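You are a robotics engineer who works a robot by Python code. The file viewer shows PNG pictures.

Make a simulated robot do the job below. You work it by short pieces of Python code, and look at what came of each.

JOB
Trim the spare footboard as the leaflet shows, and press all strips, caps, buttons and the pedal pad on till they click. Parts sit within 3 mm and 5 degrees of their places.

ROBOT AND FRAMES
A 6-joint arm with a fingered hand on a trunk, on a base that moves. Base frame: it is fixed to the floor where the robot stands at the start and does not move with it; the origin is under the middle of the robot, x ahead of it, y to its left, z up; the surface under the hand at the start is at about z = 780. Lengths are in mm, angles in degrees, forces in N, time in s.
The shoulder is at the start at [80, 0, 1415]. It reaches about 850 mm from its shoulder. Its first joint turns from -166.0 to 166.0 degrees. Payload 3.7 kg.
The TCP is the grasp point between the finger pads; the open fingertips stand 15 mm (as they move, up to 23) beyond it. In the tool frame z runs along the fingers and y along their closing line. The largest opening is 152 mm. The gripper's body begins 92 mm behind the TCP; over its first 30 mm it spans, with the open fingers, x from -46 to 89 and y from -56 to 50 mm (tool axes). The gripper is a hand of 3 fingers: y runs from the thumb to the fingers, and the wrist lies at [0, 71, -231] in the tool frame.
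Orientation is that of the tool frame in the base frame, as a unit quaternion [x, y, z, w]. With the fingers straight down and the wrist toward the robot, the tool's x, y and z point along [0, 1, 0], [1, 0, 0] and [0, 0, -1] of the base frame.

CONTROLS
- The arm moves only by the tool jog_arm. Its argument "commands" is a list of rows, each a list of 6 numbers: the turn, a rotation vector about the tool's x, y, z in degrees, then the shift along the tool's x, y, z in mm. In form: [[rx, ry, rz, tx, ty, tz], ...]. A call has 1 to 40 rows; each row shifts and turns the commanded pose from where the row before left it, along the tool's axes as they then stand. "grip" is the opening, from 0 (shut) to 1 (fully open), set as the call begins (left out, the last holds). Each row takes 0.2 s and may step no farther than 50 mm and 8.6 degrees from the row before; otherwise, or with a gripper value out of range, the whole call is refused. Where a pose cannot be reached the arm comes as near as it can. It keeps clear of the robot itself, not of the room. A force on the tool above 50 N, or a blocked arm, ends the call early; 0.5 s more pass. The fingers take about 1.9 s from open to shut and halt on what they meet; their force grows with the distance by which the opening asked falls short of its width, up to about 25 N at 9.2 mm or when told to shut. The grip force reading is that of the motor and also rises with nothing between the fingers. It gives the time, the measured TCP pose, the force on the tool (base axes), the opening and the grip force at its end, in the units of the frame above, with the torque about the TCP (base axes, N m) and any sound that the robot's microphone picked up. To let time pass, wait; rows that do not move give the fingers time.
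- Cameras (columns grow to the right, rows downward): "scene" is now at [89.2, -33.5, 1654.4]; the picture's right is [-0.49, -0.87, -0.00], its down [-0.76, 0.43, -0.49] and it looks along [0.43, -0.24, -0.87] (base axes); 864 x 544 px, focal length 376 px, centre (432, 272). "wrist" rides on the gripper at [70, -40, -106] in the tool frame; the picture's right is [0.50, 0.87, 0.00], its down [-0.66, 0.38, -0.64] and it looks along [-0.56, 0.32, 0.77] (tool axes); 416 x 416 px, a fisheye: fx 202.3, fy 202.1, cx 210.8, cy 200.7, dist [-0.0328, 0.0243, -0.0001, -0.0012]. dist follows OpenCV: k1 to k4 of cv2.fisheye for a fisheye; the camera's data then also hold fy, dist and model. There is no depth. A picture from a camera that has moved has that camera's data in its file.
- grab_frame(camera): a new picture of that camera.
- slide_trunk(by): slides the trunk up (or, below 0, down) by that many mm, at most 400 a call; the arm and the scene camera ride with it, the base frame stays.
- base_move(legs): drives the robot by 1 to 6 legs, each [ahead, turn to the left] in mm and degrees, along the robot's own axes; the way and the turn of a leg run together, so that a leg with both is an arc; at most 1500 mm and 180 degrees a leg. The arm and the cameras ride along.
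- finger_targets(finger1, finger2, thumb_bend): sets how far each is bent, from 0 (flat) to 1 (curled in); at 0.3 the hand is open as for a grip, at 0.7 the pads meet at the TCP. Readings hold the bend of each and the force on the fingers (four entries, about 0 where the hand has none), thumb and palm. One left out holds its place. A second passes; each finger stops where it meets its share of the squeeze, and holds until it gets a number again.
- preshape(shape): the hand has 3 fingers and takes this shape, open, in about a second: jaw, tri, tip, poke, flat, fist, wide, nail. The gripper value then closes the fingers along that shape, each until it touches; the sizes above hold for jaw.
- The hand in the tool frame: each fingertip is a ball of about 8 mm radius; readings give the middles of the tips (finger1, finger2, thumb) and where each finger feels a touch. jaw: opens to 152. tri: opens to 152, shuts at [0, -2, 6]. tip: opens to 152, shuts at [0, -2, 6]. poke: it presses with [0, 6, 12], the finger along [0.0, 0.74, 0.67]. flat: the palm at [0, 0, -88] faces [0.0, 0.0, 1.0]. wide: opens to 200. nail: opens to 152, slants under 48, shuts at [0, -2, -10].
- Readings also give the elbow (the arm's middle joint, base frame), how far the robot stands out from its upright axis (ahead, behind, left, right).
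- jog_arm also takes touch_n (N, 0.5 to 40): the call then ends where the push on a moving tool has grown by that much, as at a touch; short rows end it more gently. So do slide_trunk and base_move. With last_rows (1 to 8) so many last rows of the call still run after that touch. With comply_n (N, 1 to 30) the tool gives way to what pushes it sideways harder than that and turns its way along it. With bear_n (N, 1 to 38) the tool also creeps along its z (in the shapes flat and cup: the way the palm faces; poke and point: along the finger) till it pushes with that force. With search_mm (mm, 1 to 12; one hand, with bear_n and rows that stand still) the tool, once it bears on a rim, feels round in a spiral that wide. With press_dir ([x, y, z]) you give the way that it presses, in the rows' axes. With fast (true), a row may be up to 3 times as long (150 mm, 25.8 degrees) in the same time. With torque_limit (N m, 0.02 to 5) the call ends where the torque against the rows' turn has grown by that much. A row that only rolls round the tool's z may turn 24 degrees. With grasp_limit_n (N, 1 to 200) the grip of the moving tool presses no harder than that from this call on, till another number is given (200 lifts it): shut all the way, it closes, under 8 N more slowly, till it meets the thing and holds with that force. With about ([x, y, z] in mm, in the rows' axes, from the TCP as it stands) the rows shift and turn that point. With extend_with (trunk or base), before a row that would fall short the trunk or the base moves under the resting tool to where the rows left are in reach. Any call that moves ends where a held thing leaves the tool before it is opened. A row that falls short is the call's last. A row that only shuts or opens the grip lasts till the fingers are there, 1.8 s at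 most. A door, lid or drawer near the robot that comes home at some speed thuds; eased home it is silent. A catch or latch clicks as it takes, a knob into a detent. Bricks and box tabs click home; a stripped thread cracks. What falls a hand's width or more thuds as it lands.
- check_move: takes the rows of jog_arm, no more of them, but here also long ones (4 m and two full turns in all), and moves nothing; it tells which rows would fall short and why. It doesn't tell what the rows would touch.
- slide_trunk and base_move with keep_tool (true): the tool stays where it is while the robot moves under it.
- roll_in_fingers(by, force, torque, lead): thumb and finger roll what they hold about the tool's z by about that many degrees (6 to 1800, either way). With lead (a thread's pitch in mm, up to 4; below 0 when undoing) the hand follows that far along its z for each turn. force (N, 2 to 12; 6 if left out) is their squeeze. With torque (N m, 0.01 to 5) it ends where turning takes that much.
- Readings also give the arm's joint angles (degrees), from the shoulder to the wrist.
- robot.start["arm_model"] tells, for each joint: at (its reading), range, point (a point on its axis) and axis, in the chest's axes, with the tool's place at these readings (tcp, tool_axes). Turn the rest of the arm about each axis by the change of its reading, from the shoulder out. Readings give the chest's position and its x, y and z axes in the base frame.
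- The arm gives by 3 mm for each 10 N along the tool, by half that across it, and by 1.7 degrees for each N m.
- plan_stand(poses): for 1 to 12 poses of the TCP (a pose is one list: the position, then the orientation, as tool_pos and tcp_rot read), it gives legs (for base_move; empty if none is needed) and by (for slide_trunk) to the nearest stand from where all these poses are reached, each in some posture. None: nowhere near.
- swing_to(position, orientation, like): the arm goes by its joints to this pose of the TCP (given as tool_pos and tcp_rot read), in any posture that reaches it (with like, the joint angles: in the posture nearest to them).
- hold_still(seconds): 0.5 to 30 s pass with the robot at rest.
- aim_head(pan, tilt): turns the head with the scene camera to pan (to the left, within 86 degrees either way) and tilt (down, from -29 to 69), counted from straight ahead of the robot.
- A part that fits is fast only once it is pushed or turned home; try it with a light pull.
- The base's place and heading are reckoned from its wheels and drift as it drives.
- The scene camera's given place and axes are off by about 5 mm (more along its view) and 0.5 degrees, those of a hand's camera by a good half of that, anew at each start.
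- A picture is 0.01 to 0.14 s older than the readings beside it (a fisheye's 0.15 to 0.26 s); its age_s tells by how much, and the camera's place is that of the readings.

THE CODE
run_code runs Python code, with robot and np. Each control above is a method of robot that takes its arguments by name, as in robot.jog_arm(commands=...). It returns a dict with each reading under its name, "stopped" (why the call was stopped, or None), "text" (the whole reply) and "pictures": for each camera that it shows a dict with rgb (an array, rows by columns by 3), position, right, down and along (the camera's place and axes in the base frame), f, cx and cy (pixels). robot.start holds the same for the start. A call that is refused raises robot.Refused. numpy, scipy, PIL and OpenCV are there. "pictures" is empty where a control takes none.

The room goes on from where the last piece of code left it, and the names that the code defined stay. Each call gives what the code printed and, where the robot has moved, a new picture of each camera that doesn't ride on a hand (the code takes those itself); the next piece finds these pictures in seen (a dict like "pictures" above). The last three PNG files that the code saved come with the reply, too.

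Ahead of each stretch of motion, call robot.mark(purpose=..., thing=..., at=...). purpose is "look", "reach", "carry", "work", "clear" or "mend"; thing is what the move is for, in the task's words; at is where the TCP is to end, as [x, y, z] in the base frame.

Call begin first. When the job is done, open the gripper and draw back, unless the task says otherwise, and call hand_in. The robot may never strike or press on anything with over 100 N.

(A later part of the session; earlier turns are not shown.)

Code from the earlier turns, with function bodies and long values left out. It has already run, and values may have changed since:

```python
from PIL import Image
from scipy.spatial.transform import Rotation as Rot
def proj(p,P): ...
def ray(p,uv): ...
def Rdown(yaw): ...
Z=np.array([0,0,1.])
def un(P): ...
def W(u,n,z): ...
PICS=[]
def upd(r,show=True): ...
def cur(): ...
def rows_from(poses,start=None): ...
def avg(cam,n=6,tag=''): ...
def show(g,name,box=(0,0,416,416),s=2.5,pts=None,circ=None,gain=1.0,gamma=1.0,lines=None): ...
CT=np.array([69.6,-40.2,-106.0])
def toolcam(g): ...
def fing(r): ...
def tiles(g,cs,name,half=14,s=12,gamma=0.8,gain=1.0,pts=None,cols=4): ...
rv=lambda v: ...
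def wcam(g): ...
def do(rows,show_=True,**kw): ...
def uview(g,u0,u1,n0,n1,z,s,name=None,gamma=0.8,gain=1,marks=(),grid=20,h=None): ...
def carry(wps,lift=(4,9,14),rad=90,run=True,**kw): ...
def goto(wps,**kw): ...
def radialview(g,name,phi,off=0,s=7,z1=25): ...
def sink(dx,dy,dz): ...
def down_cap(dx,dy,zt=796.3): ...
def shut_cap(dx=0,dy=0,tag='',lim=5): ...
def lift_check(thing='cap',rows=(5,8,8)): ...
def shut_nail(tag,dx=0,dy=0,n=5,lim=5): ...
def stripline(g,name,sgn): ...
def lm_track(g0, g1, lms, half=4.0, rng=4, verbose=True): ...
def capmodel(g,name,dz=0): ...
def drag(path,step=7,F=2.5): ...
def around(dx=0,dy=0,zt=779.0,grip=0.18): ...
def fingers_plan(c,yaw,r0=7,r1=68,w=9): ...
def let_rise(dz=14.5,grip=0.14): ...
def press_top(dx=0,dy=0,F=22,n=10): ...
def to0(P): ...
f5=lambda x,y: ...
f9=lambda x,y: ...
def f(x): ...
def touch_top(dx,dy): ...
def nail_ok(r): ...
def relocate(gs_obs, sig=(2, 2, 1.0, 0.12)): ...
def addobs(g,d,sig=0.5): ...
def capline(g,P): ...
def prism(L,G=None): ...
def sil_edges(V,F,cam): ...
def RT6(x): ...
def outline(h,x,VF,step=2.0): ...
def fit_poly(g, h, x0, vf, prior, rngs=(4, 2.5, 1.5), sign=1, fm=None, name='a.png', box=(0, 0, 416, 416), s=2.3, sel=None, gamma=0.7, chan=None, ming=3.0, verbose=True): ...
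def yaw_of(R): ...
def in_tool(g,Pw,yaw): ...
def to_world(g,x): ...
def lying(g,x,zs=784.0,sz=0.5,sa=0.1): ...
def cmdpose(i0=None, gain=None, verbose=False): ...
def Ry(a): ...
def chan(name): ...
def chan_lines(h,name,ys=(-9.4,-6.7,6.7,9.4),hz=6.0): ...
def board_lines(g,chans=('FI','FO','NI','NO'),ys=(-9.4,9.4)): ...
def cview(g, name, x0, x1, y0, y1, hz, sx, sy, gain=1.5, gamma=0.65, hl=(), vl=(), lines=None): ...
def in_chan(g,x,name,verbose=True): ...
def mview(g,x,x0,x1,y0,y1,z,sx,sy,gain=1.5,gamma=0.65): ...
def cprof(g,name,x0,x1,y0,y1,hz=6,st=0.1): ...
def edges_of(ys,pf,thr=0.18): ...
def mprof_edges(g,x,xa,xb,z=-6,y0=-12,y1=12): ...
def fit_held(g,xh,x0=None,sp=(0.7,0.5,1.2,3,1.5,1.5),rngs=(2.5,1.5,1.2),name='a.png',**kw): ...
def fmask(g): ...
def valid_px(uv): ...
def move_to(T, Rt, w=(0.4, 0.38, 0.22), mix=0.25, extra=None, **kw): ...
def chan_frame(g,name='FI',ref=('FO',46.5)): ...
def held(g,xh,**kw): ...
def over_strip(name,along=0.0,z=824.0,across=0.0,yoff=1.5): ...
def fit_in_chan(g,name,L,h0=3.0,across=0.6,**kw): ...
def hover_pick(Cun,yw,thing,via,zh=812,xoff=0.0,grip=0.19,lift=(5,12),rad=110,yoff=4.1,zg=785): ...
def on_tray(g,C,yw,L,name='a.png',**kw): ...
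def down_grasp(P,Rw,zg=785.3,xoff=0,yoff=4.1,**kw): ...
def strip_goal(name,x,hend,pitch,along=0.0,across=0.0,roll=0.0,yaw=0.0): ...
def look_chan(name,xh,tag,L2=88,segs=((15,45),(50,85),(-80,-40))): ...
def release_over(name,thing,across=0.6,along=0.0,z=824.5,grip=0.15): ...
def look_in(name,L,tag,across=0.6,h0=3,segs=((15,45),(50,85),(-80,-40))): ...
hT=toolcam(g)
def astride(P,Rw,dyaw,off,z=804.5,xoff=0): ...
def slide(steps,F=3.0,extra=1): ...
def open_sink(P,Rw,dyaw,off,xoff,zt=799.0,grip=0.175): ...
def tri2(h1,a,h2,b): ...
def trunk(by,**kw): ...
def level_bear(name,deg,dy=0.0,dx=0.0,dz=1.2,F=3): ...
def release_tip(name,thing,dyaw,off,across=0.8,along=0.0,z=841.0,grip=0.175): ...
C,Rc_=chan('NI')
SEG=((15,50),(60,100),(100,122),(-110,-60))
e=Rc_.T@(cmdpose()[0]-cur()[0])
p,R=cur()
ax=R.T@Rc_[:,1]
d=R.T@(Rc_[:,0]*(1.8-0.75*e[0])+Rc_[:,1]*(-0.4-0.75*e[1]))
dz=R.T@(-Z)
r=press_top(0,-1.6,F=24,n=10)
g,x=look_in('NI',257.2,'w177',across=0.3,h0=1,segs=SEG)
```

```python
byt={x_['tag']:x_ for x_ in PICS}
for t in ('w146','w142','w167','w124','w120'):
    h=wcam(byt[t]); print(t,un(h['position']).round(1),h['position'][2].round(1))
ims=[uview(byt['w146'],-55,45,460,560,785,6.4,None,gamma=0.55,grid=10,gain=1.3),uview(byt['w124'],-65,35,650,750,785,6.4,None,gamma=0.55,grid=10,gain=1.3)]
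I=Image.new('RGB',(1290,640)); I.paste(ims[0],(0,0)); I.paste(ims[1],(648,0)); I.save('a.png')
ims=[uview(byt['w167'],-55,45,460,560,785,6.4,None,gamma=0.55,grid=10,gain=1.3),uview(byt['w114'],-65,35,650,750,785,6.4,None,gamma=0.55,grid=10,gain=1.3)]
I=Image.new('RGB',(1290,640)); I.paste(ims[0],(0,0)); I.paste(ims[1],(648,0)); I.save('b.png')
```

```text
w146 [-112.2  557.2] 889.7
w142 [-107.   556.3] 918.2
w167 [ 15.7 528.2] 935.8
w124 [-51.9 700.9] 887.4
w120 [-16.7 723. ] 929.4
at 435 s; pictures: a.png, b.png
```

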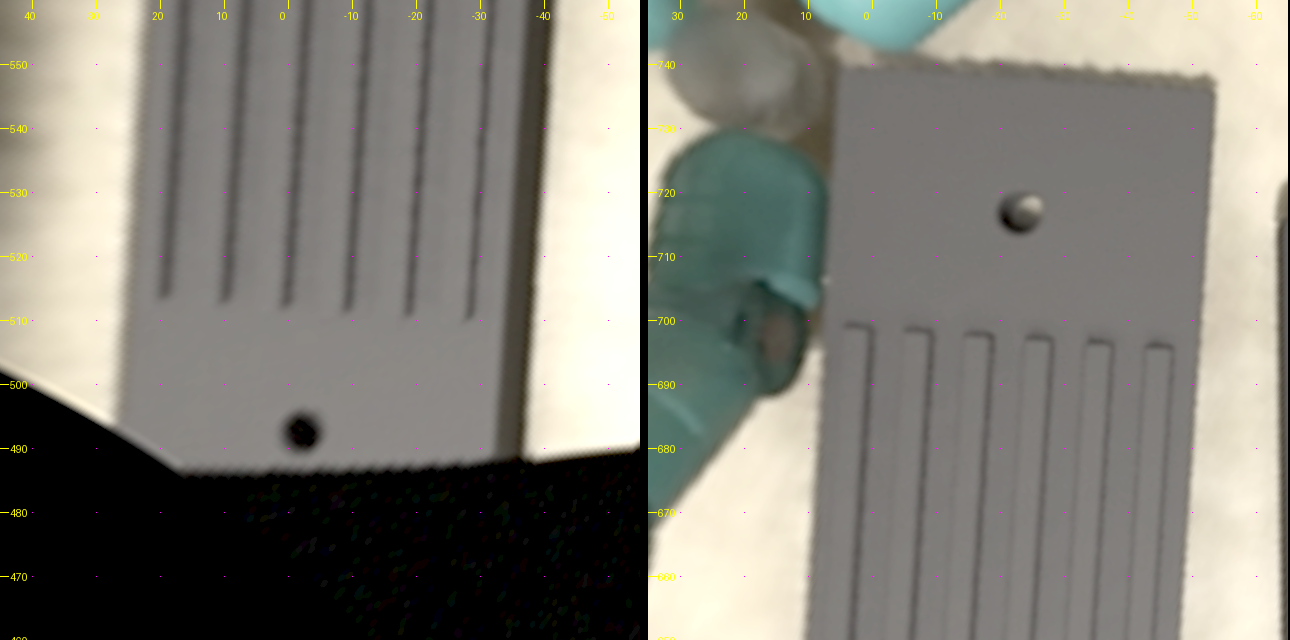

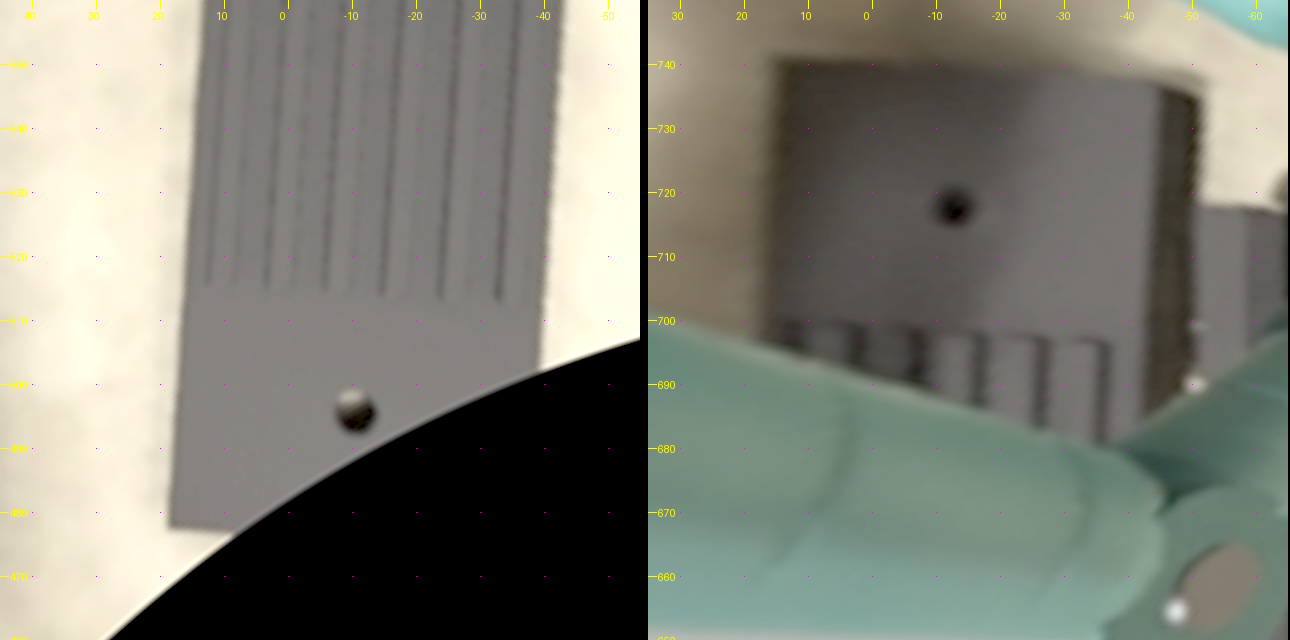

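```python
ym=-116.9; Cm=W(-17.2,606.5,784); Rm_=Rdown(ym); T=Cm+Rm_[:,1]*11.5; T[2]=822
robot.mark(purpose='clear',thing='long rubber strip',at=[665,190,880])
r=carry([(W(440,545,880),Rdown(-27))],lift=(6,13),grip=0.4)
robot.mark(purpose='reach',thing='mat',at=[float(T[0].round()),float(T[1].round()),784])
r=upd(robot.preshape(shape='nail'))
r=goto([(W(220,590,880),Rdown(-66)),(W(20,606,856),Rdown(-109)),(T+Z*16,Rm_),(T,Rm_)],rad=80,grip=0.55)
g=avg('wrist',6,'w178'); show(g,'b.png',s=2.3,gamma=0.7)
```

```text
max err 0.0 J6min -98 J7 -146..-143 J4min 98 elbow zmin 968 (n 296)
[[440, 545, 880]]
t 436.3 pos [669.3, 192.1, 884.1] un [437.1 542. ] yaw -27.48 z [ 3.0e-04  7.2e-03 -1.0e+00] F [0.5, 0.0, 0.2] T [-0.05, -0.01, 0.0] w 59.3 gf 0.0 stop None {"joints allow a turn about the tool's z of": [30.0, -30.0]}
   tips [[33.1, 18.4, 5.9], [-32.7, 19.2, 6.2], [0.5, -38.5, 6.0]] ff [0.0, 0.0, 0.0, 0.0, 0.1, 0.1] bend [0.54, 0.54, 0.55]
t 437.2 pos [669.3, 192.2, 884.0] un [437.2 542. ] yaw -27.33 z [-0.0014  0.0062 -1.    ] F [-0.2, -1.2, -1.0] T [0.01, 0.01, 0.01] w 145.3 gf 0.0 stop None {}
max err 0.0 J6min -106 J7 -146..-113 J4min 86 elbow zmin 956 (n 322)
[[419, 549, 884], [385, 556, 883], [345, 564, 882], [305, 572, 882], [265, 580, 880], [226, 587, 878], [187, 592, 876], [151, 595, 872], [116, 598, 868], [81, 601, 863], [46, 604, 858], [14, 606, 850], [-4, 607, 836], [-6, 607, 822]]
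t 440.6 pos [556.2, -240.8, 824.7] un [ -5.7 606.1] yaw -116.82 z [-0.001   0.0044 -1.    ] F [0.4, 0.9, -0.8] T [0.0, -0.01, 0.0] w 83.0 gf 0.1 stop None {"joints allow a turn about the tool's z of": [20.0, -60.0]}
   tips [[42.8, 24.9, 5.6], [-42.4, 24.6, 5.4], [0.0, -50.4, 6.2]] ff [0.0, 0.0, 0.0, 0.1, 0.0, 0.1] bend [0.48, 0.48, 0.48]
at 441 s; pictures: scene, b.png
```

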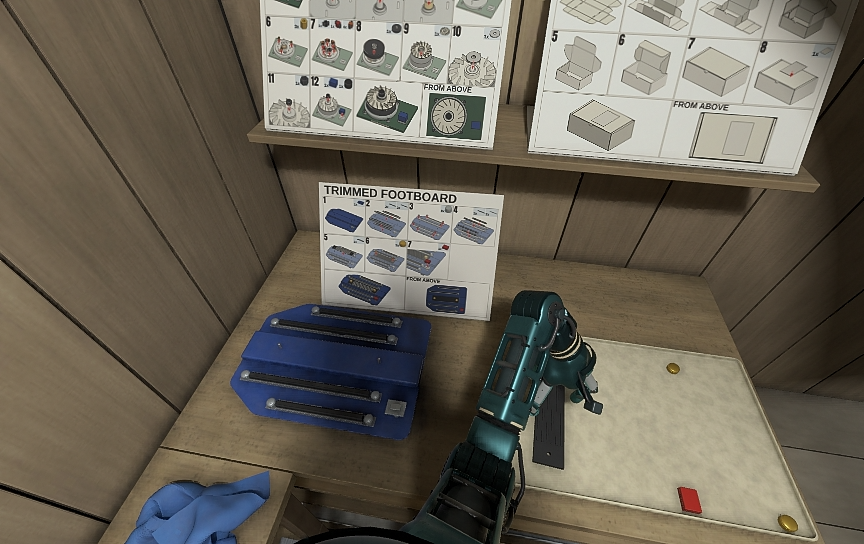

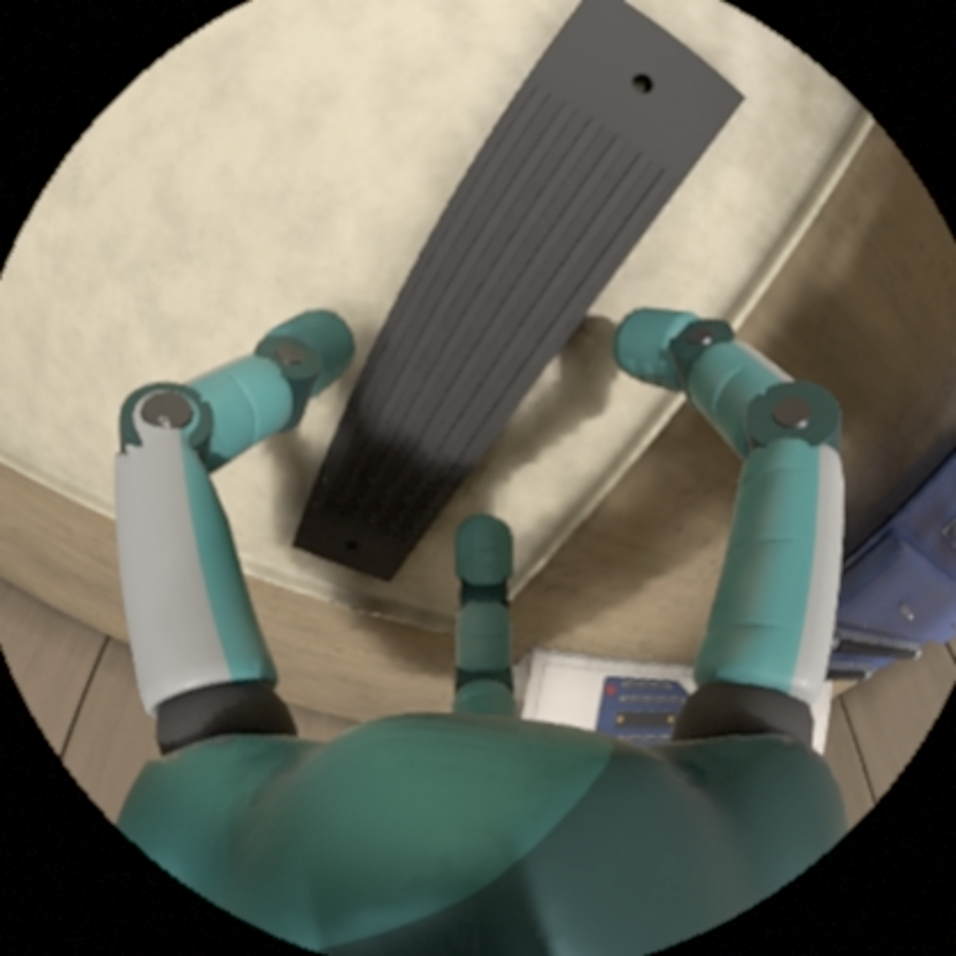

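```python
MAT=dict(L=258.3,w=55.5,t=6.0,hd=109.9)
def matbox(L=None,w=None):
    L=(L or MAT['L'])/2; w=(w or MAT['w'])/2; t=MAT['t']; pr=[(-w,0),(w,0),(w,-t),(-w,-t)]; n=4
    V=np.array([(sx*L,y,z) for sx in (-1,1) for y,z in pr]); F=[list(range(n)),list(range(n,2*n))]+[[i,(i+1)%n,n+(i+1)%n,n+i] for i in range(n)]
    return V,F
x=fit_poly(g,toolcam(g),np.r_[in_tool(g,Cm,ym),258.3,55.5],lambda x:matbox(x[6],x[7]),lambda x:np.r_[lying(g,x),(x[6]-258.3)/1,(x[7]-55.5)/0.5],fm=fmask(g))
P,Rw=to_world(g,x); print(un(P).round(1),P[2].round(1),yaw_of(Rw))
def holes_px(g,x,z=None):
    Rm,t=RT6(x); return [proj(toolcam(g),t+Rm@np.array([s_*MAT['hd'],0,-MAT['t'] if z is None else z])) for s_ in (1,-1)]
hp=holes_px(g,x); print(hp); tiles(g,hp,'c.png',half=11,s=14,cols=2,pts=hp)
for uv,xo in (((126,154.3),8.5),((72.2,178.5),9.5)):
    d=ray(hT,uv); print((CT+d*(xo-CT[0])/d[0]).round(1))
show(g,'b.png',box=(45,120,175,215),s=8,gamma=0.7,pts=[proj(hT,np.array(g['tips'][2]))])
```

```text
fit [-1.0000e+00 -1.0930e+01  4.0660e+01  2.1000e-01 -2.3000e-01 -3.1000e-01
  2.5968e+02  5.5420e+01] n 187 (ends 3) med -0.00 mad 0.17
[-16.8 605.7] 784.6 -116.59234540493688
[array([278.68655587,  36.36265899]), array([152.87265899, 236.20435862])]
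[  8.5 -55.6 -16. ]
[  9.5 -69.2 -48.8]
at 441 s; pictures: a.png, c.png, b.png
```

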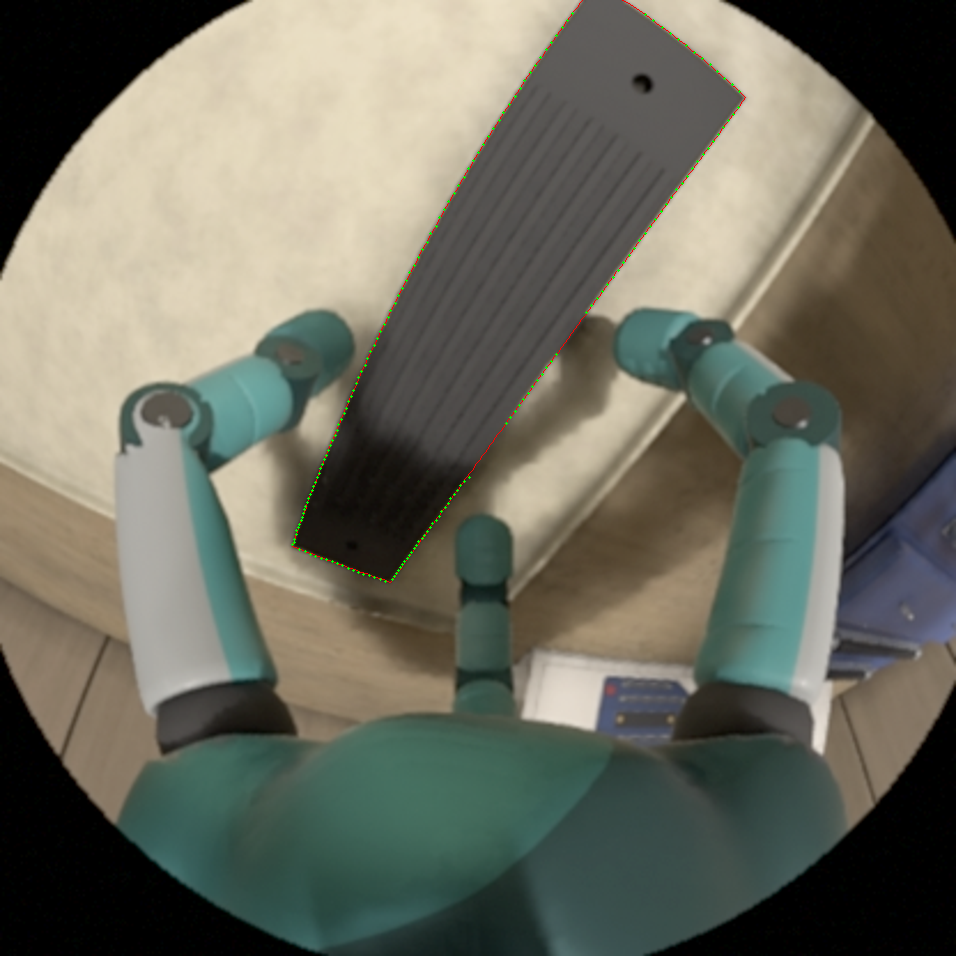

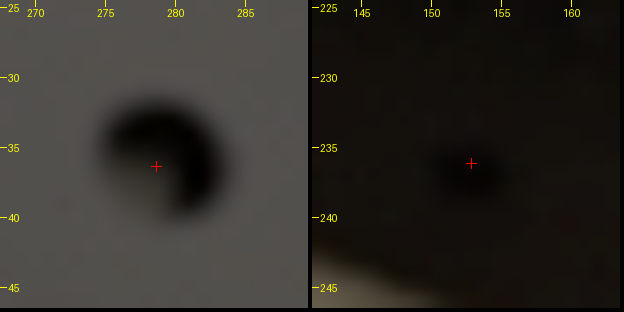

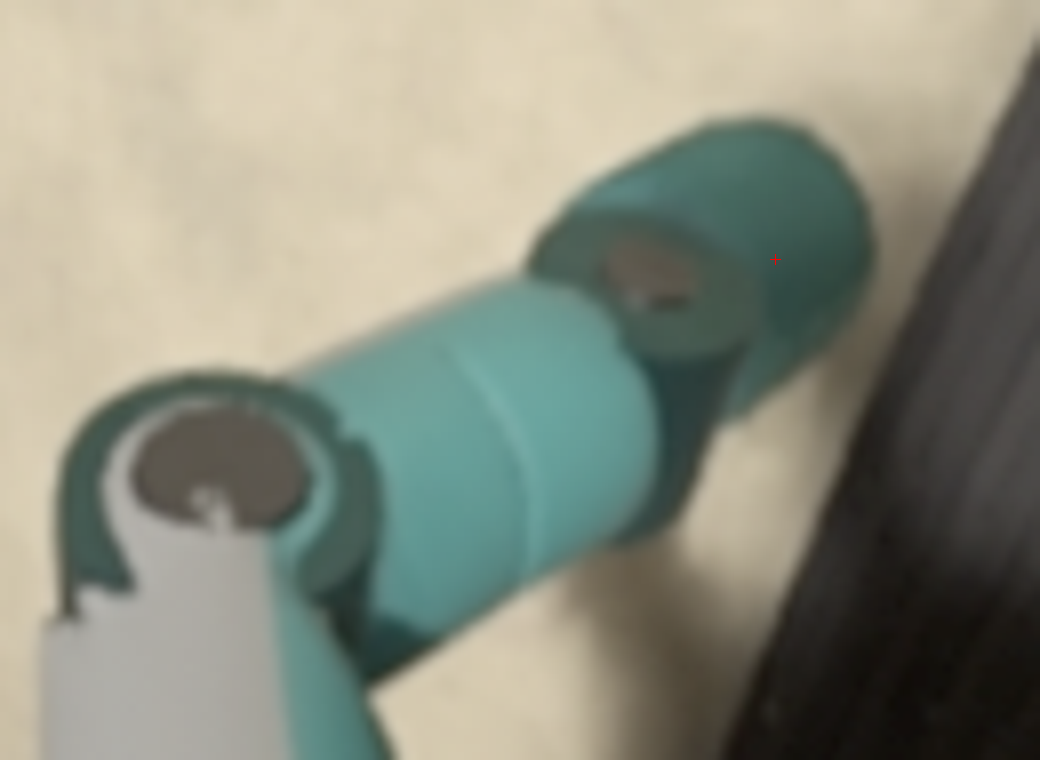

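```python
MAT['L']=259.5
print(Rw.T@(cmdpose()[0]-cur()[0]))
r=down_grasp(P,Rw,zg=799.0,xoff=0.5,yoff=11.6)
g=avg('wrist',6,'w179')
def mat_fit(g,x0,prior,name='a.png',**kw): return fit_poly(g,toolcam(g),x0[:6],lambda x:matbox(),prior,fm=fmask(g),name=name,**kw)
x=mat_fit(g,in_tool(g,P,yaw_of(Rw)),lambda x:lying(g,x,sz=1.0))
P,Rw=to_world(g,x); print(un(P).round(1),P[2].round(1),yaw_of(Rw))
```

```text
[-0.97074033  0.04715696  2.10632488]
t 441.6 pos [558.1, -240.6, 799.9] un [ -4.8 607.7] yaw -116.82 z [-0.001   0.0044 -1.    ] F [-0.1, -0.4, 0.3] T [-0.01, -0.02, 0.01] w 83.0 gf 0.1 stop None {"joints allow a turn about the tool's z of": [30.0, -60.0]}
   tips [[42.8, 24.9, 5.6], [-42.4, 24.6, 5.4], [0.0, -50.4, 6.2]] ff [0.0, 0.0, 0.0, 0.0, 0.1, 0.1] bend [0.48, 0.48, 0.48]
fit [ -0.33 -13.09  14.69   0.24  -0.13  -0.27] n 168 (ends 0) med 0.01 mad 0.14
[-17.4 606.5] 785.4 -116.6145857037066
at 442 s; pictures: scene, a.png
```

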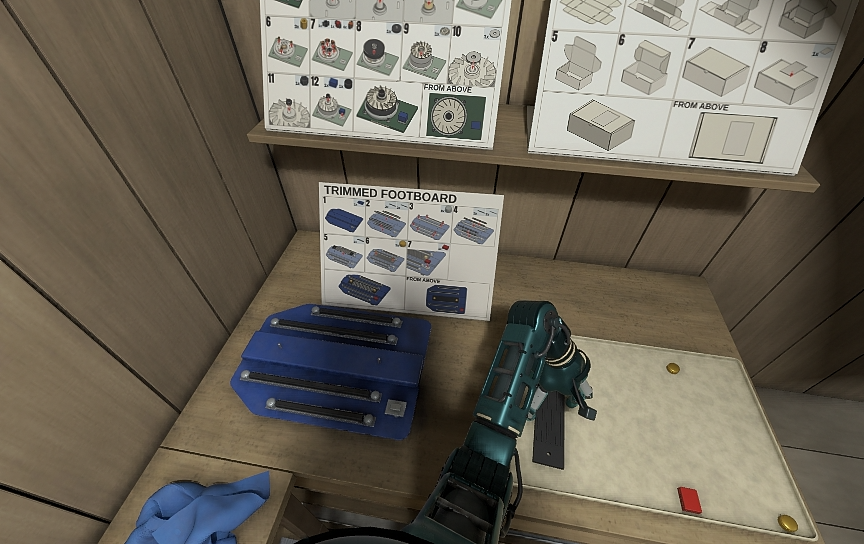

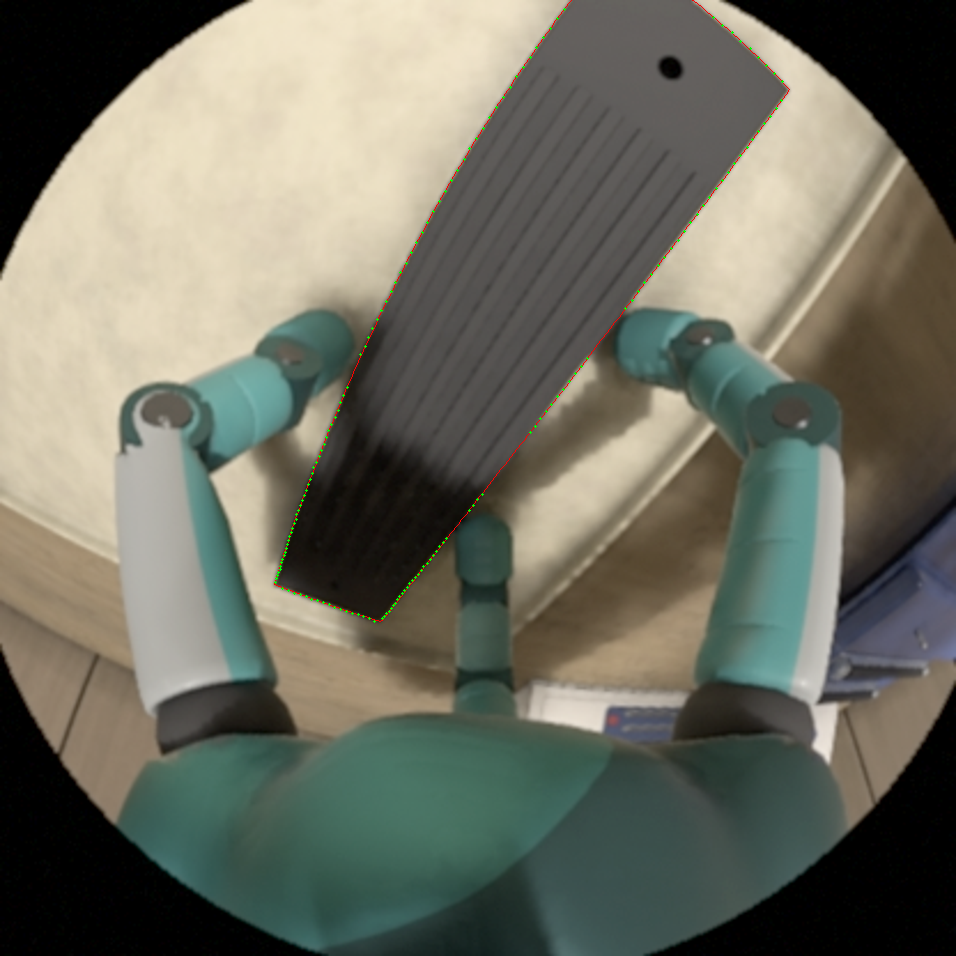

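```python
r=do([[0,0,0,0,-1.5,1.5],[0]*6,[0]*6],bear_n=3); fing(r)
r=do([[0]*6]*5,grip=0,grasp_limit_n=7.5,bear_n=3); fing(r)
g=avg('wrist',6,'w180')
x=mat_fit(g,in_tool(g,P,yaw_of(Rw)),lambda x:lying(g,x,zs=785,sz=1.0,sa=0.5)); xh=x.copy()
Rm,t=RT6(x); print([(Rm.T@(np.array(a)-t)).round(1).tolist() for a in r['fingertips']],[(Rm.T@(np.array(a)-t)).round(1).tolist() for a in r['touch'] if a])
```

```text
t 442.4 pos [557.6, -241.7, 800.6] un [ -6.  607.7] yaw -116.82 z [ 0.0019  0.0078 -1.    ] F [0.3, 0.5, 2.7] T [0.05, -0.03, -0.05] w 83.2 gf 0.2 stop None {'mean force': [0.89, 0.18, 4.62], 'touch': [[44.6, 24.4, 15.5], [-45.8, 21.7, 14.6], None], "joints allow a turn about the tool's z of": [30.0, -60.0]}
   tips [[42.8, 24.9, 5.6], [-42.4, 24.6, 5.4], [0.0, -50.4, 6.2]] ff [1.0, 1.0, 0.0, 0.0, 0.0, 0.1] bend [0.48, 0.48, 0.48]
t 444.1 pos [556.9, -242.5, 799.4] un [ -7.  607.4] yaw -116.93 z [-0.003   0.0048 -1.    ] F [0.8, -0.7, 5.0] T [0.17, 0.14, -0.06] w 68.2 gf 0.0 stop None {'mean force': [0.55, 0.63, 2.99], 'touch': [[32.5, 13.5, 8.2], None, [-0.1, -40.9, 7.7]], "joints allow a turn about the tool's z of": [30.0, -60.0]}
   tips [[33.1, 18.0, -0.2], [-28.9, 16.6, -7.8], [0.6, -48.1, 6.1]] ff [5.3, 0.1, 0.0, 0.0, 0.8, 0.0] bend [0.56, 0.6, 0.49]
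fit [  0.29 -13.9   13.41   0.12  -0.15  -0.37] n 163 (ends 0) med -0.00 mad 0.08
[[32.6, 32.1, -13.8], [-29.4, 30.3, -21.2], [0.5, -34.2, -7.2]] [[32.0, 27.6, -5.4], [-0.2, -27.0, -5.7]]
at 444 s; pictures: scene, a.png
```

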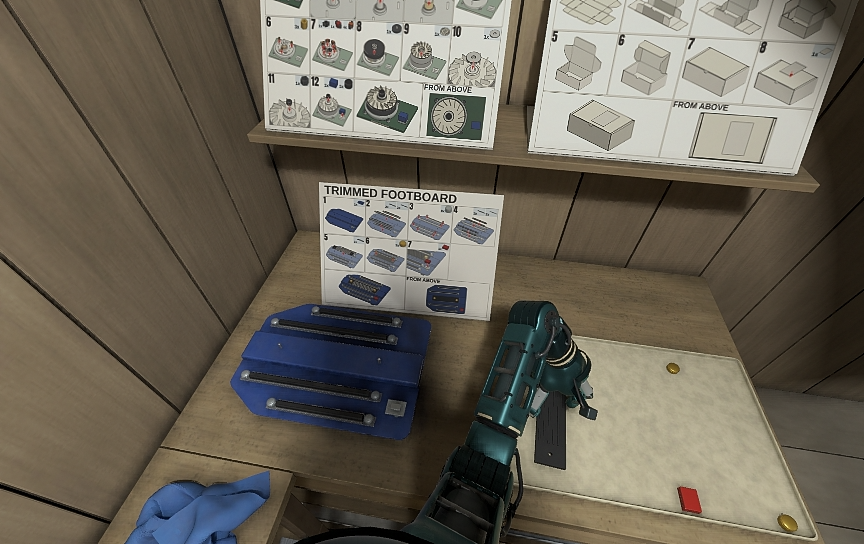

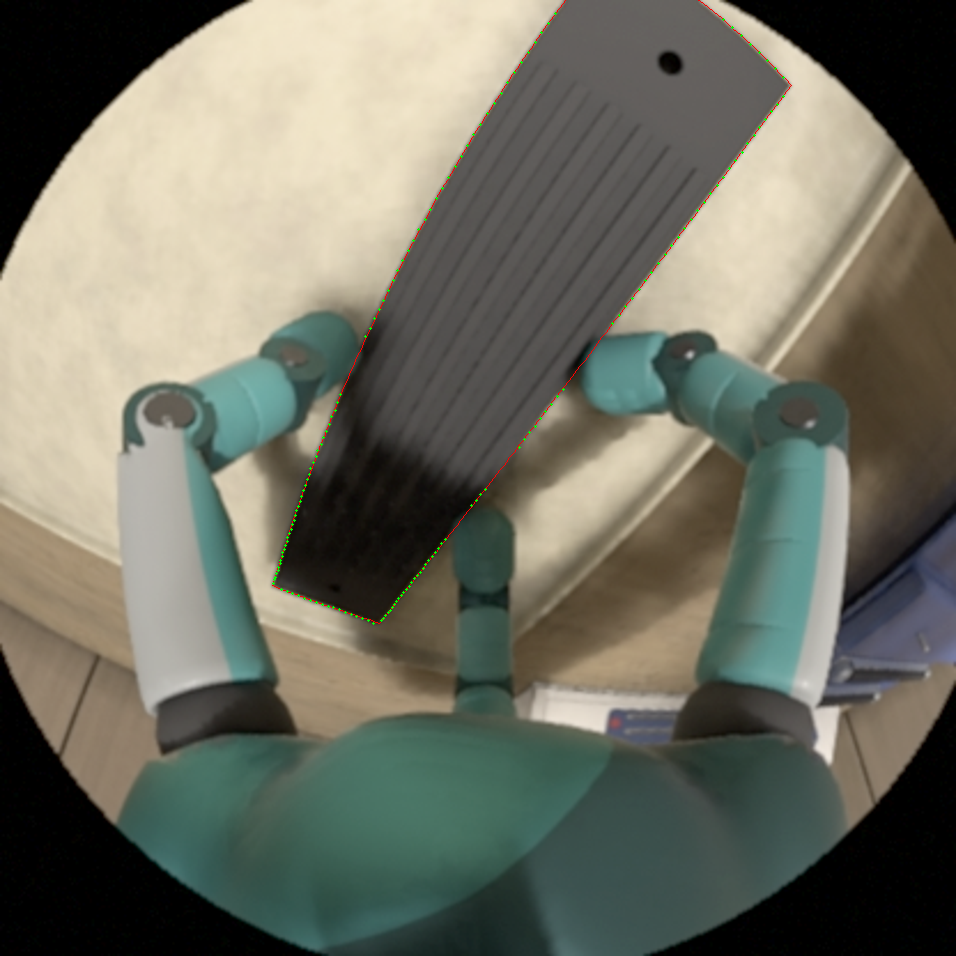

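```python
robot.mark(purpose='mend',thing='mat',at=[557,-242,812])
r=do([[0,0,0,0,0,-7],[0,0,0,0,0,-8]],grip=0.62); fing(r)
r=upd(robot.preshape(shape='tip')); fing(r)
g=avg('wrist',6,'w181'); P,Rw=to_world(PICS[-2],xh)
x=mat_fit(g,in_tool(g,P,yaw_of(Rw)),lambda x:lying(g,x,zs=784.8,sz=0.7))
P,Rw=to_world(g,x); print(un(P).round(1),P[2].round(1),yaw_of(Rw), Rw.T@(cmdpose()[0]-cur()[0]))
```

```text
t 445.0 pos [555.4, -239.5, 812.4] un [ -4.8 604.8] yaw -116.93 z [-0.001   0.0044 -1.    ] F [-0.4, -0.5, -0.9] T [0.0, -0.02, 0.02] w 95.7 gf 0.1 stop None {"joints allow a turn about the tool's z of": [30.0, -60.0]}
   tips [[49.0, 28.5, 7.0], [-47.7, 28.0, 5.8], [0.1, -55.5, 5.5]] ff [0.1, 0.0, 0.0, 0.1, 0.0, 0.1] bend [0.44, 0.45, 0.45]
t 445.9 pos [555.6, -239.5, 812.3] un [ -4.7 605. ] yaw -116.93 z [-0.001   0.0044 -1.    ] F [-0.8, 0.0, -0.2] T [0.02, -0.01, -0.01] w 146.2 gf 0.0 stop None {}
   tips [[72.6, 41.4, 7.1], [-71.7, 42.0, 6.6], [0.3, -84.4, 6.7]] ff [0.1, 0.0, 0.1, 0.0, 0.1, 0.2] bend [0.3, 0.31, 0.32]
fit [ -1.   -15.08  26.29   0.22  -0.15  -0.46] n 187 (ends 0) med -0.00 mad 0.17
[-19.4 605. ] 785.9 -116.50609332160393 [-1.28108414 -1.35502312  0.91436265]
at 446 s; pictures: scene, a.png
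```

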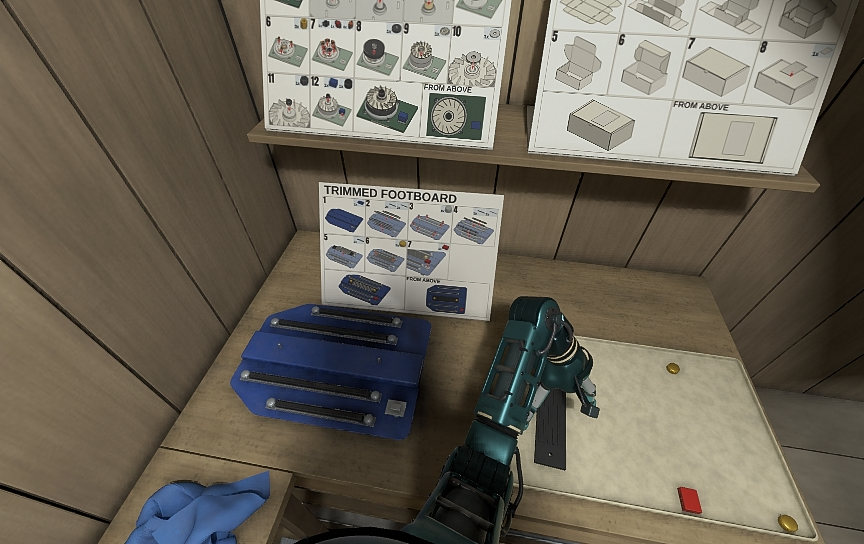

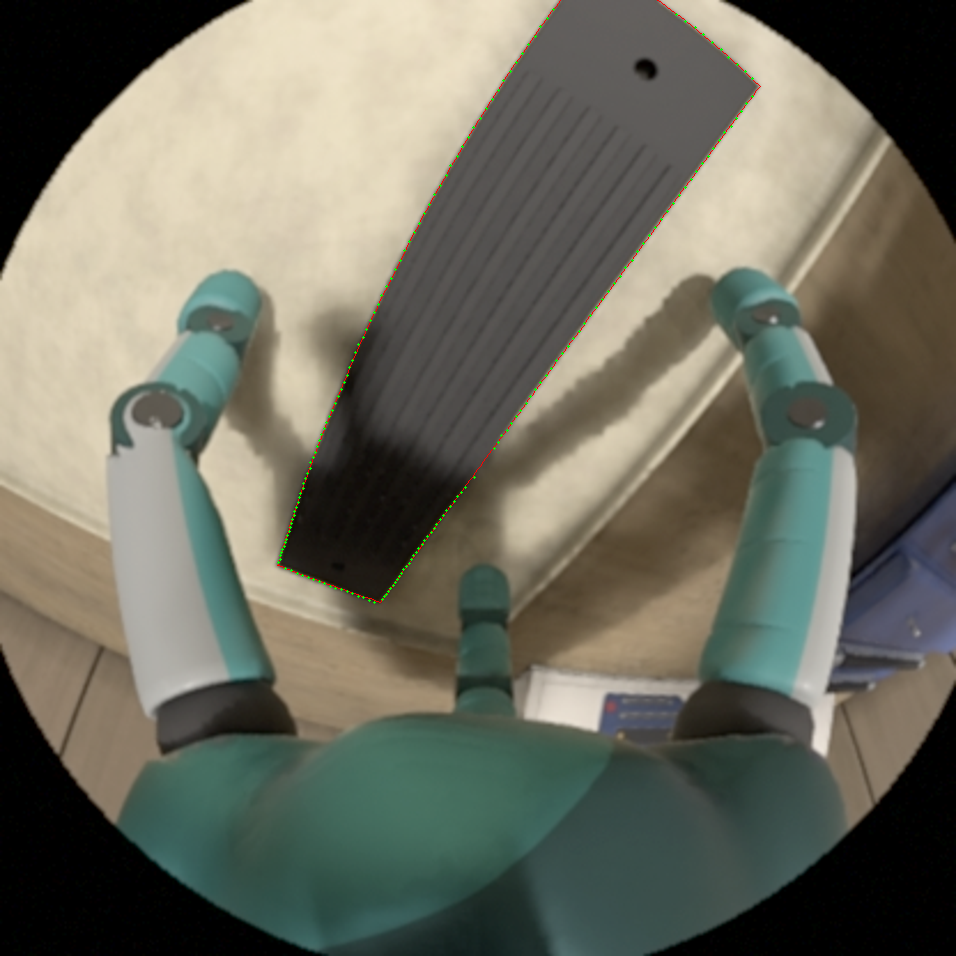

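```python
robot.mark(purpose='reach',thing='mat',at=[555,-243,800])
Rg=Rdown(yaw_of(Rw)); T=P+Rg[:,1]*10.8; T[2]=799.0
pc,Rc=cmdpose(); p,R=cur(); pc=pc+0.25*(p-pc); v=np.degrees(Rot.from_matrix(Rg@Rc.T).as_rotvec()); d=T-pc
r=do(rows_from([(pc+np.r_[d[:2]*a,d[2]*b],rv(a*v)@Rc) for a,b in ((0.3,0.05),(0.7,0.15),(1,0.35),(1,0.65),(1,0.88),(1,1))],start=(pc,Rc)),grip=0.54); fing(r)
g=avg('wrist',6,'w182'); x=mat_fit(g,in_tool(g,P,yaw_of(Rw)),lambda x:lying(g,x,zs=785,sz=0.7),name=None)
print(Rw.T@(cmdpose()[0]-cur()[0]))
```

```text
t 447.6 pos [556.4, -243.5, 800.5] un [ -8.1 607.3] yaw -116.24 z [-0.0014 -0.0058 -1.    ] F [0.2, 0.7, 0.3] T [0.05, 0.02, -0.03] w 79.2 gf 0.1 stop None {'touch': [[36.9, 13.4, 6.9], [-37.1, 14.9, 7.9], None], "joints allow a turn about the tool's z of": [30.0, -60.0]}
   tips [[36.7, 21.7, 5.8], [-38.9, 22.4, 4.6], [-0.4, -51.6, 5.9]] ff [0.5, 0.8, 0.0, 0.1, 0.0, 0.0] bend [0.52, 0.52, 0.47]
fit [ 5.900e-01 -1.488e+01  1.448e+01 -2.800e-01 -1.000e-02 -1.400e-01] n 158 (ends 0) med -0.01 mad 0.12
[ 0.94190433 -0.74515366  1.34793358]
at 448 s; pictures: scene
```

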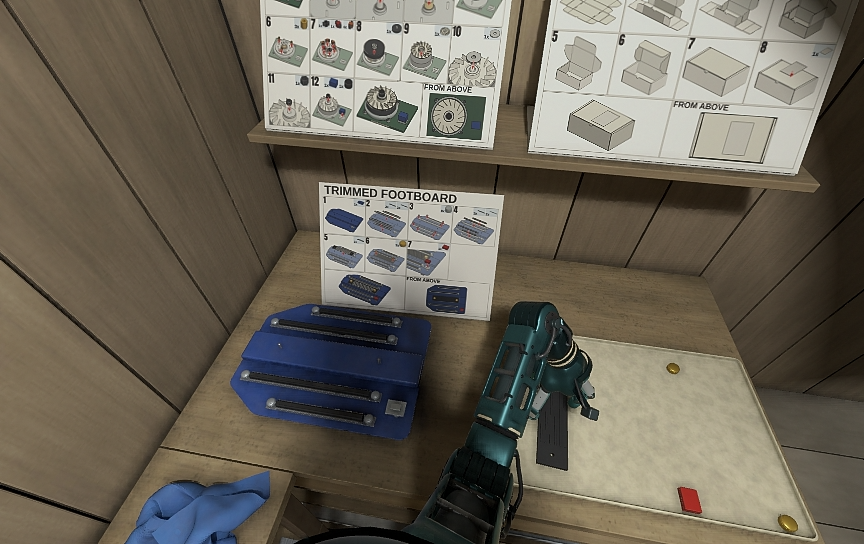

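```python
r=do([[0,0,0,0,0,0.3]]+[[0]*6]*3,grip=0,grasp_limit_n=7.5); fing(r)
g=avg('wrist',6,'w183')
x=mat_fit(g,x,lambda x:lying(g,x,zs=785,sz=1.0,sa=0.5)); xh=x.copy()
Rm,t=RT6(x); print([(Rm.T@(np.array(a)-t)).round(1).tolist() for a in r['fingertips']],[(Rm.T@(np.array(a)-t)).round(1).tolist() for a in r['touch'] if a])
```

```text
t 449.6 pos [556.2, -243.5, 801.0] un [ -8.2 607.1] yaw -116.35 z [-0.0048 -0.003  -1.    ] F [1.4, 1.1, 1.8] T [0.0, 0.01, 0.02] w 69.3 gf 0.2 stop None {'mean force': [0.59, 1.4, 0.88], 'touch': [[30.9, 12.3, 8.8], [-32.7, 11.9, 8.8], [0.4, -43.3, 9.1]], "joints allow a turn about the tool's z of": [30.0, -60.0]}
   tips [[31.7, 17.9, 7.2], [-31.5, 19.1, 7.9], [-0.2, -50.4, 5.8]] ff [1.8, 1.5, 0.0, 0.0, 1.7, 0.1] bend [0.55, 0.55, 0.48]
fit [  0.49 -15.87  14.85  -0.19  -0.05  -0.16] n 160 (ends 0) med 0.00 mad 0.16
[[31.1, 33.9, -7.6], [-32.1, 34.9, -6.8], [-0.6, -34.5, -9.2]] [[30.3, 28.3, -6.0], [-33.3, 27.7, -5.9], [-0.0, -27.4, -5.8]]
at 450 s; pictures: scene, a.png
```

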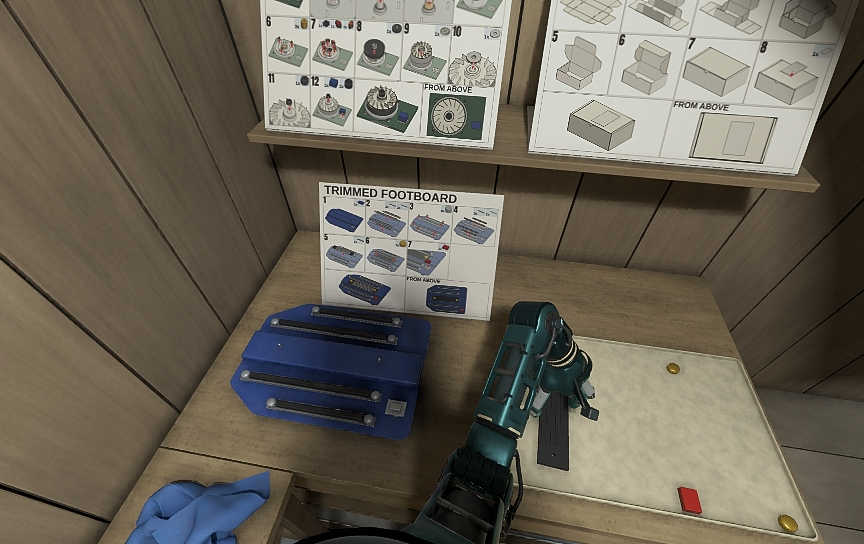

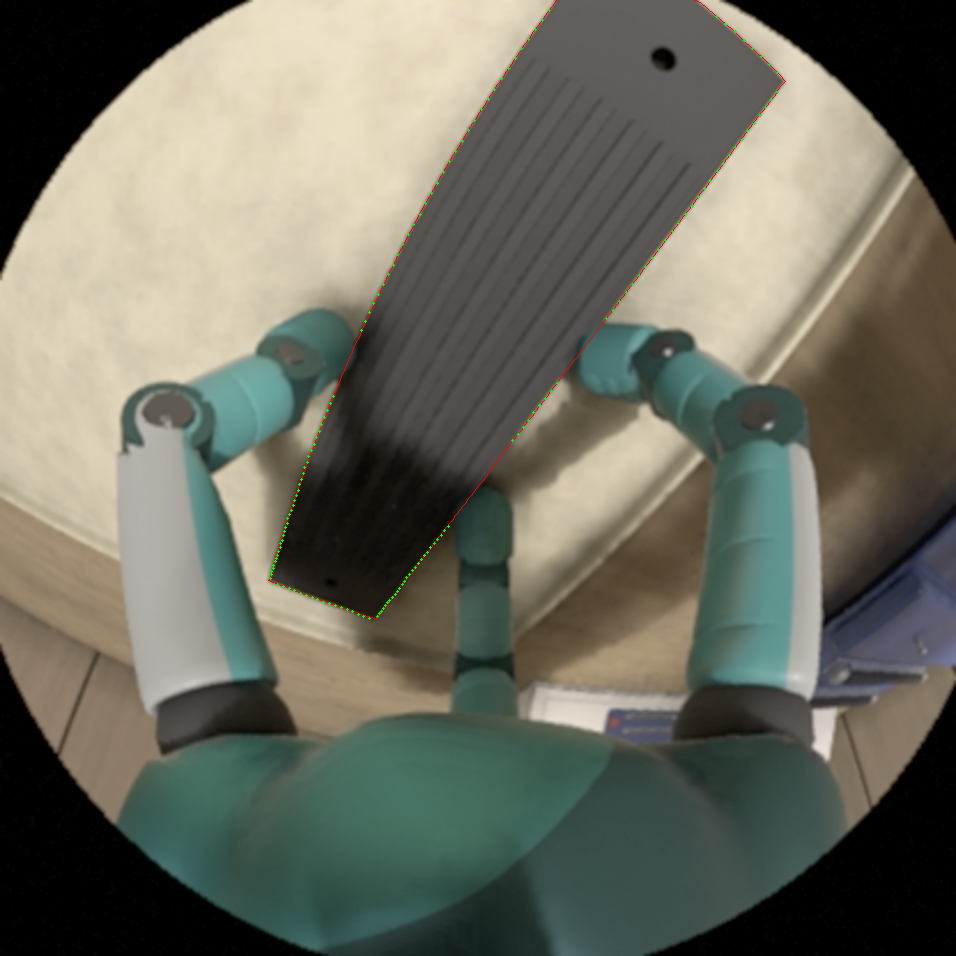

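```python
r=do([[0]*6]*4,grip=0,grasp_limit_n=10); fing(r); print(r['text'][-600:])
g=avg('wrist',6,'w184')
x=mat_fit(g,x,lambda x:lying(g,x,zs=785,sz=1.0,sa=0.5)); xh=x.copy()
Rm,t=RT6(x); print([(Rm.T@(np.array(a)-t)).round(1).tolist() for a in r['fingertips']],[(Rm.T@(np.array(a)-t)).round(1).tolist() for a in r['touch'] if a])
```

```text
t 450.9 pos [556.4, -243.8, 801.0] un [ -8.4 607.4] yaw -116.35 z [-0.0029 -0.0034 -1.    ] F [0.6, 3.2, 2.5] T [0.01, -0.04, 0.0] w 63.1 gf 0.1 stop None {'mean force': [0.74, 1.81, 1.62], 'touch': [[22.7, 7.7, 8.5], [-23.7, 9.1, 9.4], [-0.2, -48.9, 8.3]], "joints allow a turn about the tool's z of": [30.0, -60.0]}
   tips [[23.0, 13.4, 6.7], [-22.6, 14.1, 6.9], [-0.5, -55.0, 6.6]] ff [2.3, 3.1, 0.1, 0.0, 2.2, 0.1] bend [0.6, 0.6, 0.46]
ces: [2.3, 3.1, 0.1, 0.0, 2.2, 0.1]
fingertips: [[23.0, 13.4, 6.7], [-22.6, 14.1, 6.9], [-0.5, -55.0, 6.6]]
touch: [[22.7, 7.7, 8.5], [-23.7, 9.1, 9.4], [-0.2, -48.9, 8.3]]
joint angles: [55.6, 26.9, 0.0, 82.4, -39.6, -97.2, -111.4]
elbow: [386.5, -18.9, 978.4]
joints allow a turn about the tool's z of: [30.0, -60.0]
trunk travel left (down, up): [-627.0, 213.0]
robot x, y, heading: [162.1, 74.7, 17.2]
stands out: [392.0, 268.0, 304.0, 486.0]
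chest position: [162.5, 71.7, 1265.7]
chest axes: [[0.955, 0.2965, -0.0001], [-0.2965, 0.955, -0.0004], [0.0, 0.0004, 1.0]]
head pan, tilt: [-30.0, 46.1]
fit [  0.93 -13.55  15.26  -0.16  -0.22  -0.2 ] n 74 (ends 0) med -0.01 mad 0.14
[[21.9, 27.1, -8.6], [-23.7, 27.6, -8.2], [-1.3, -41.4, -8.8]] [[21.7, 21.3, -6.8], [-24.7, 22.6, -5.7], [-1.0, -35.3, -7.1]]
at 451 s; pictures: scene, a.png
```

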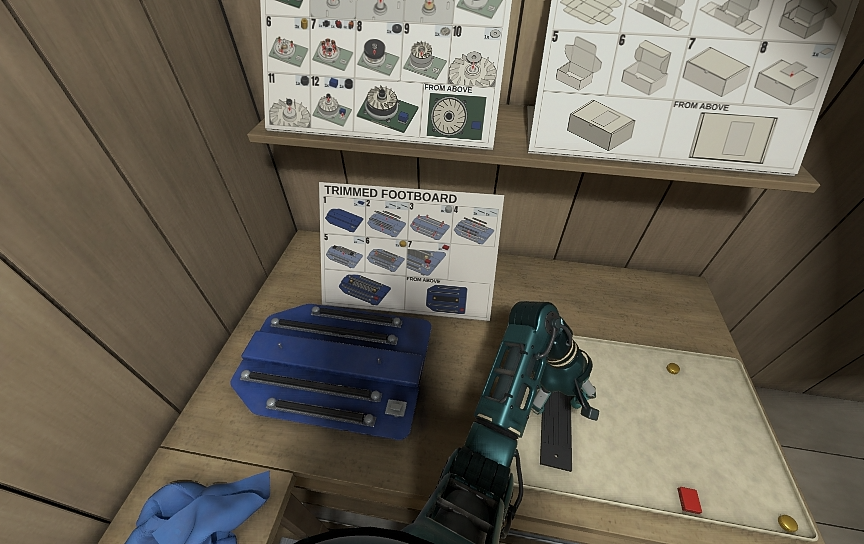

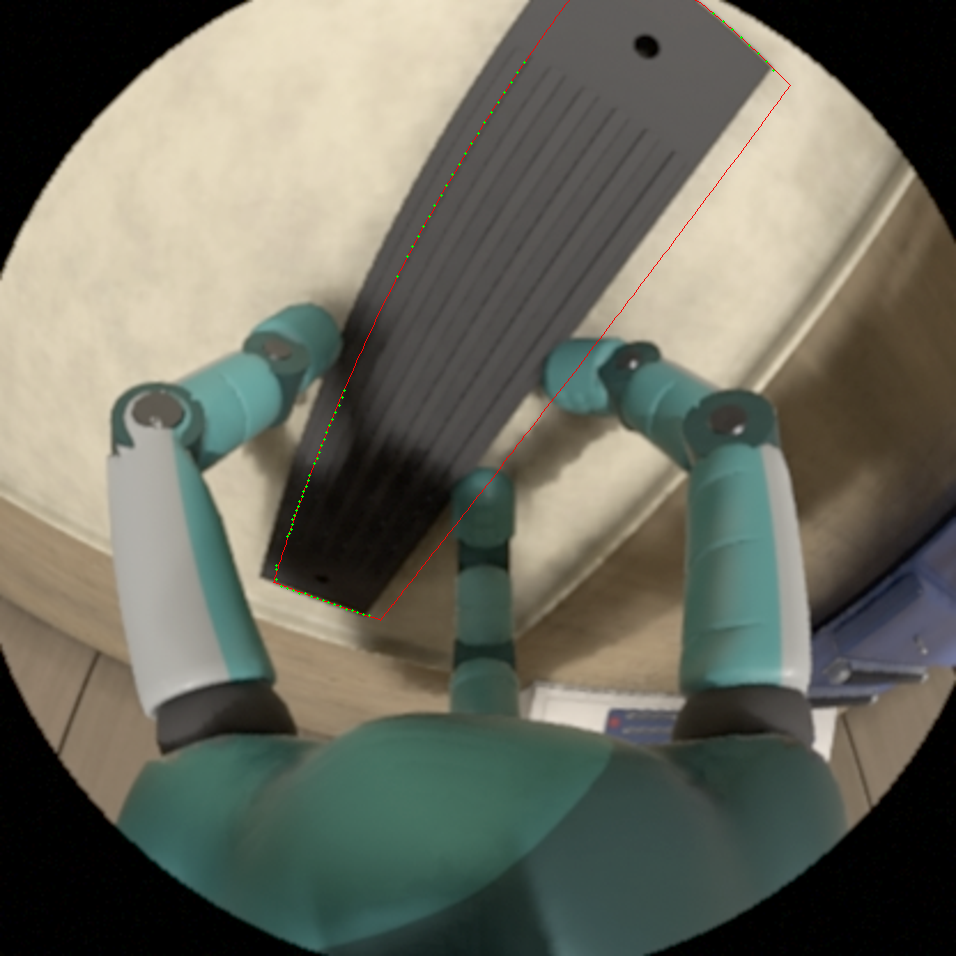

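```python
r=upd(robot.finger_targets(thumb_bend=0.56)); fing(r)
g=avg('wrist',6,'w185')
x0=xh.copy(); x0[1]=(r['fingertips'][2][1]+r['fingertips'][0][1]/2+r['fingertips'][1][1]/2)/2
x=mat_fit(g,x0,lambda x:lying(g,x,zs=785,sz=1.0,sa=0.5)); xh=x.copy()
Rm,t=RT6(x); print([(Rm.T@(np.array(a)-t)).round(1).tolist() for a in r['fingertips']],[(Rm.T@(np.array(a)-t)).round(1).tolist() for a in r.get('touch',[]) if a])
```

```text
t 451.9 pos [555.7, -244.4, 801.4] un [ -9.2 607. ] yaw -116.24 z [-0.0014 -0.0058 -1.    ] F [0.4, 1.2, 3.1] T [-0.06, 0.02, 0.04] w 55.1 gf 7.3 stop None {'mean force': [0.62, 1.78, 3.59], 'touch': [[21.7, 7.6, 10.4], [-21.4, 6.8, 10.0], [0.0, -48.9, 10.5]]}
   tips [[22.1, 13.3, 7.6], [-21.9, 12.5, 7.9], [-0.7, -54.1, 7.1]] ff [3.4, 5.3, 0.0, 0.0, 6.6, 0.0] bend [0.61, 0.6, 0.46]
fit [  0.62 -21.54  15.82  -0.37   0.09  -0.26] n 158 (ends 0) med -0.00 mad 0.11
[[21.3, 35.0, -8.0], [-22.7, 34.0, -7.7], [-1.2, -32.5, -8.9]] [[21.0, 29.3, -5.2], [-22.1, 28.3, -5.7], [-0.5, -27.3, -5.5]]
at 452 s; pictures: scene, a.png
```

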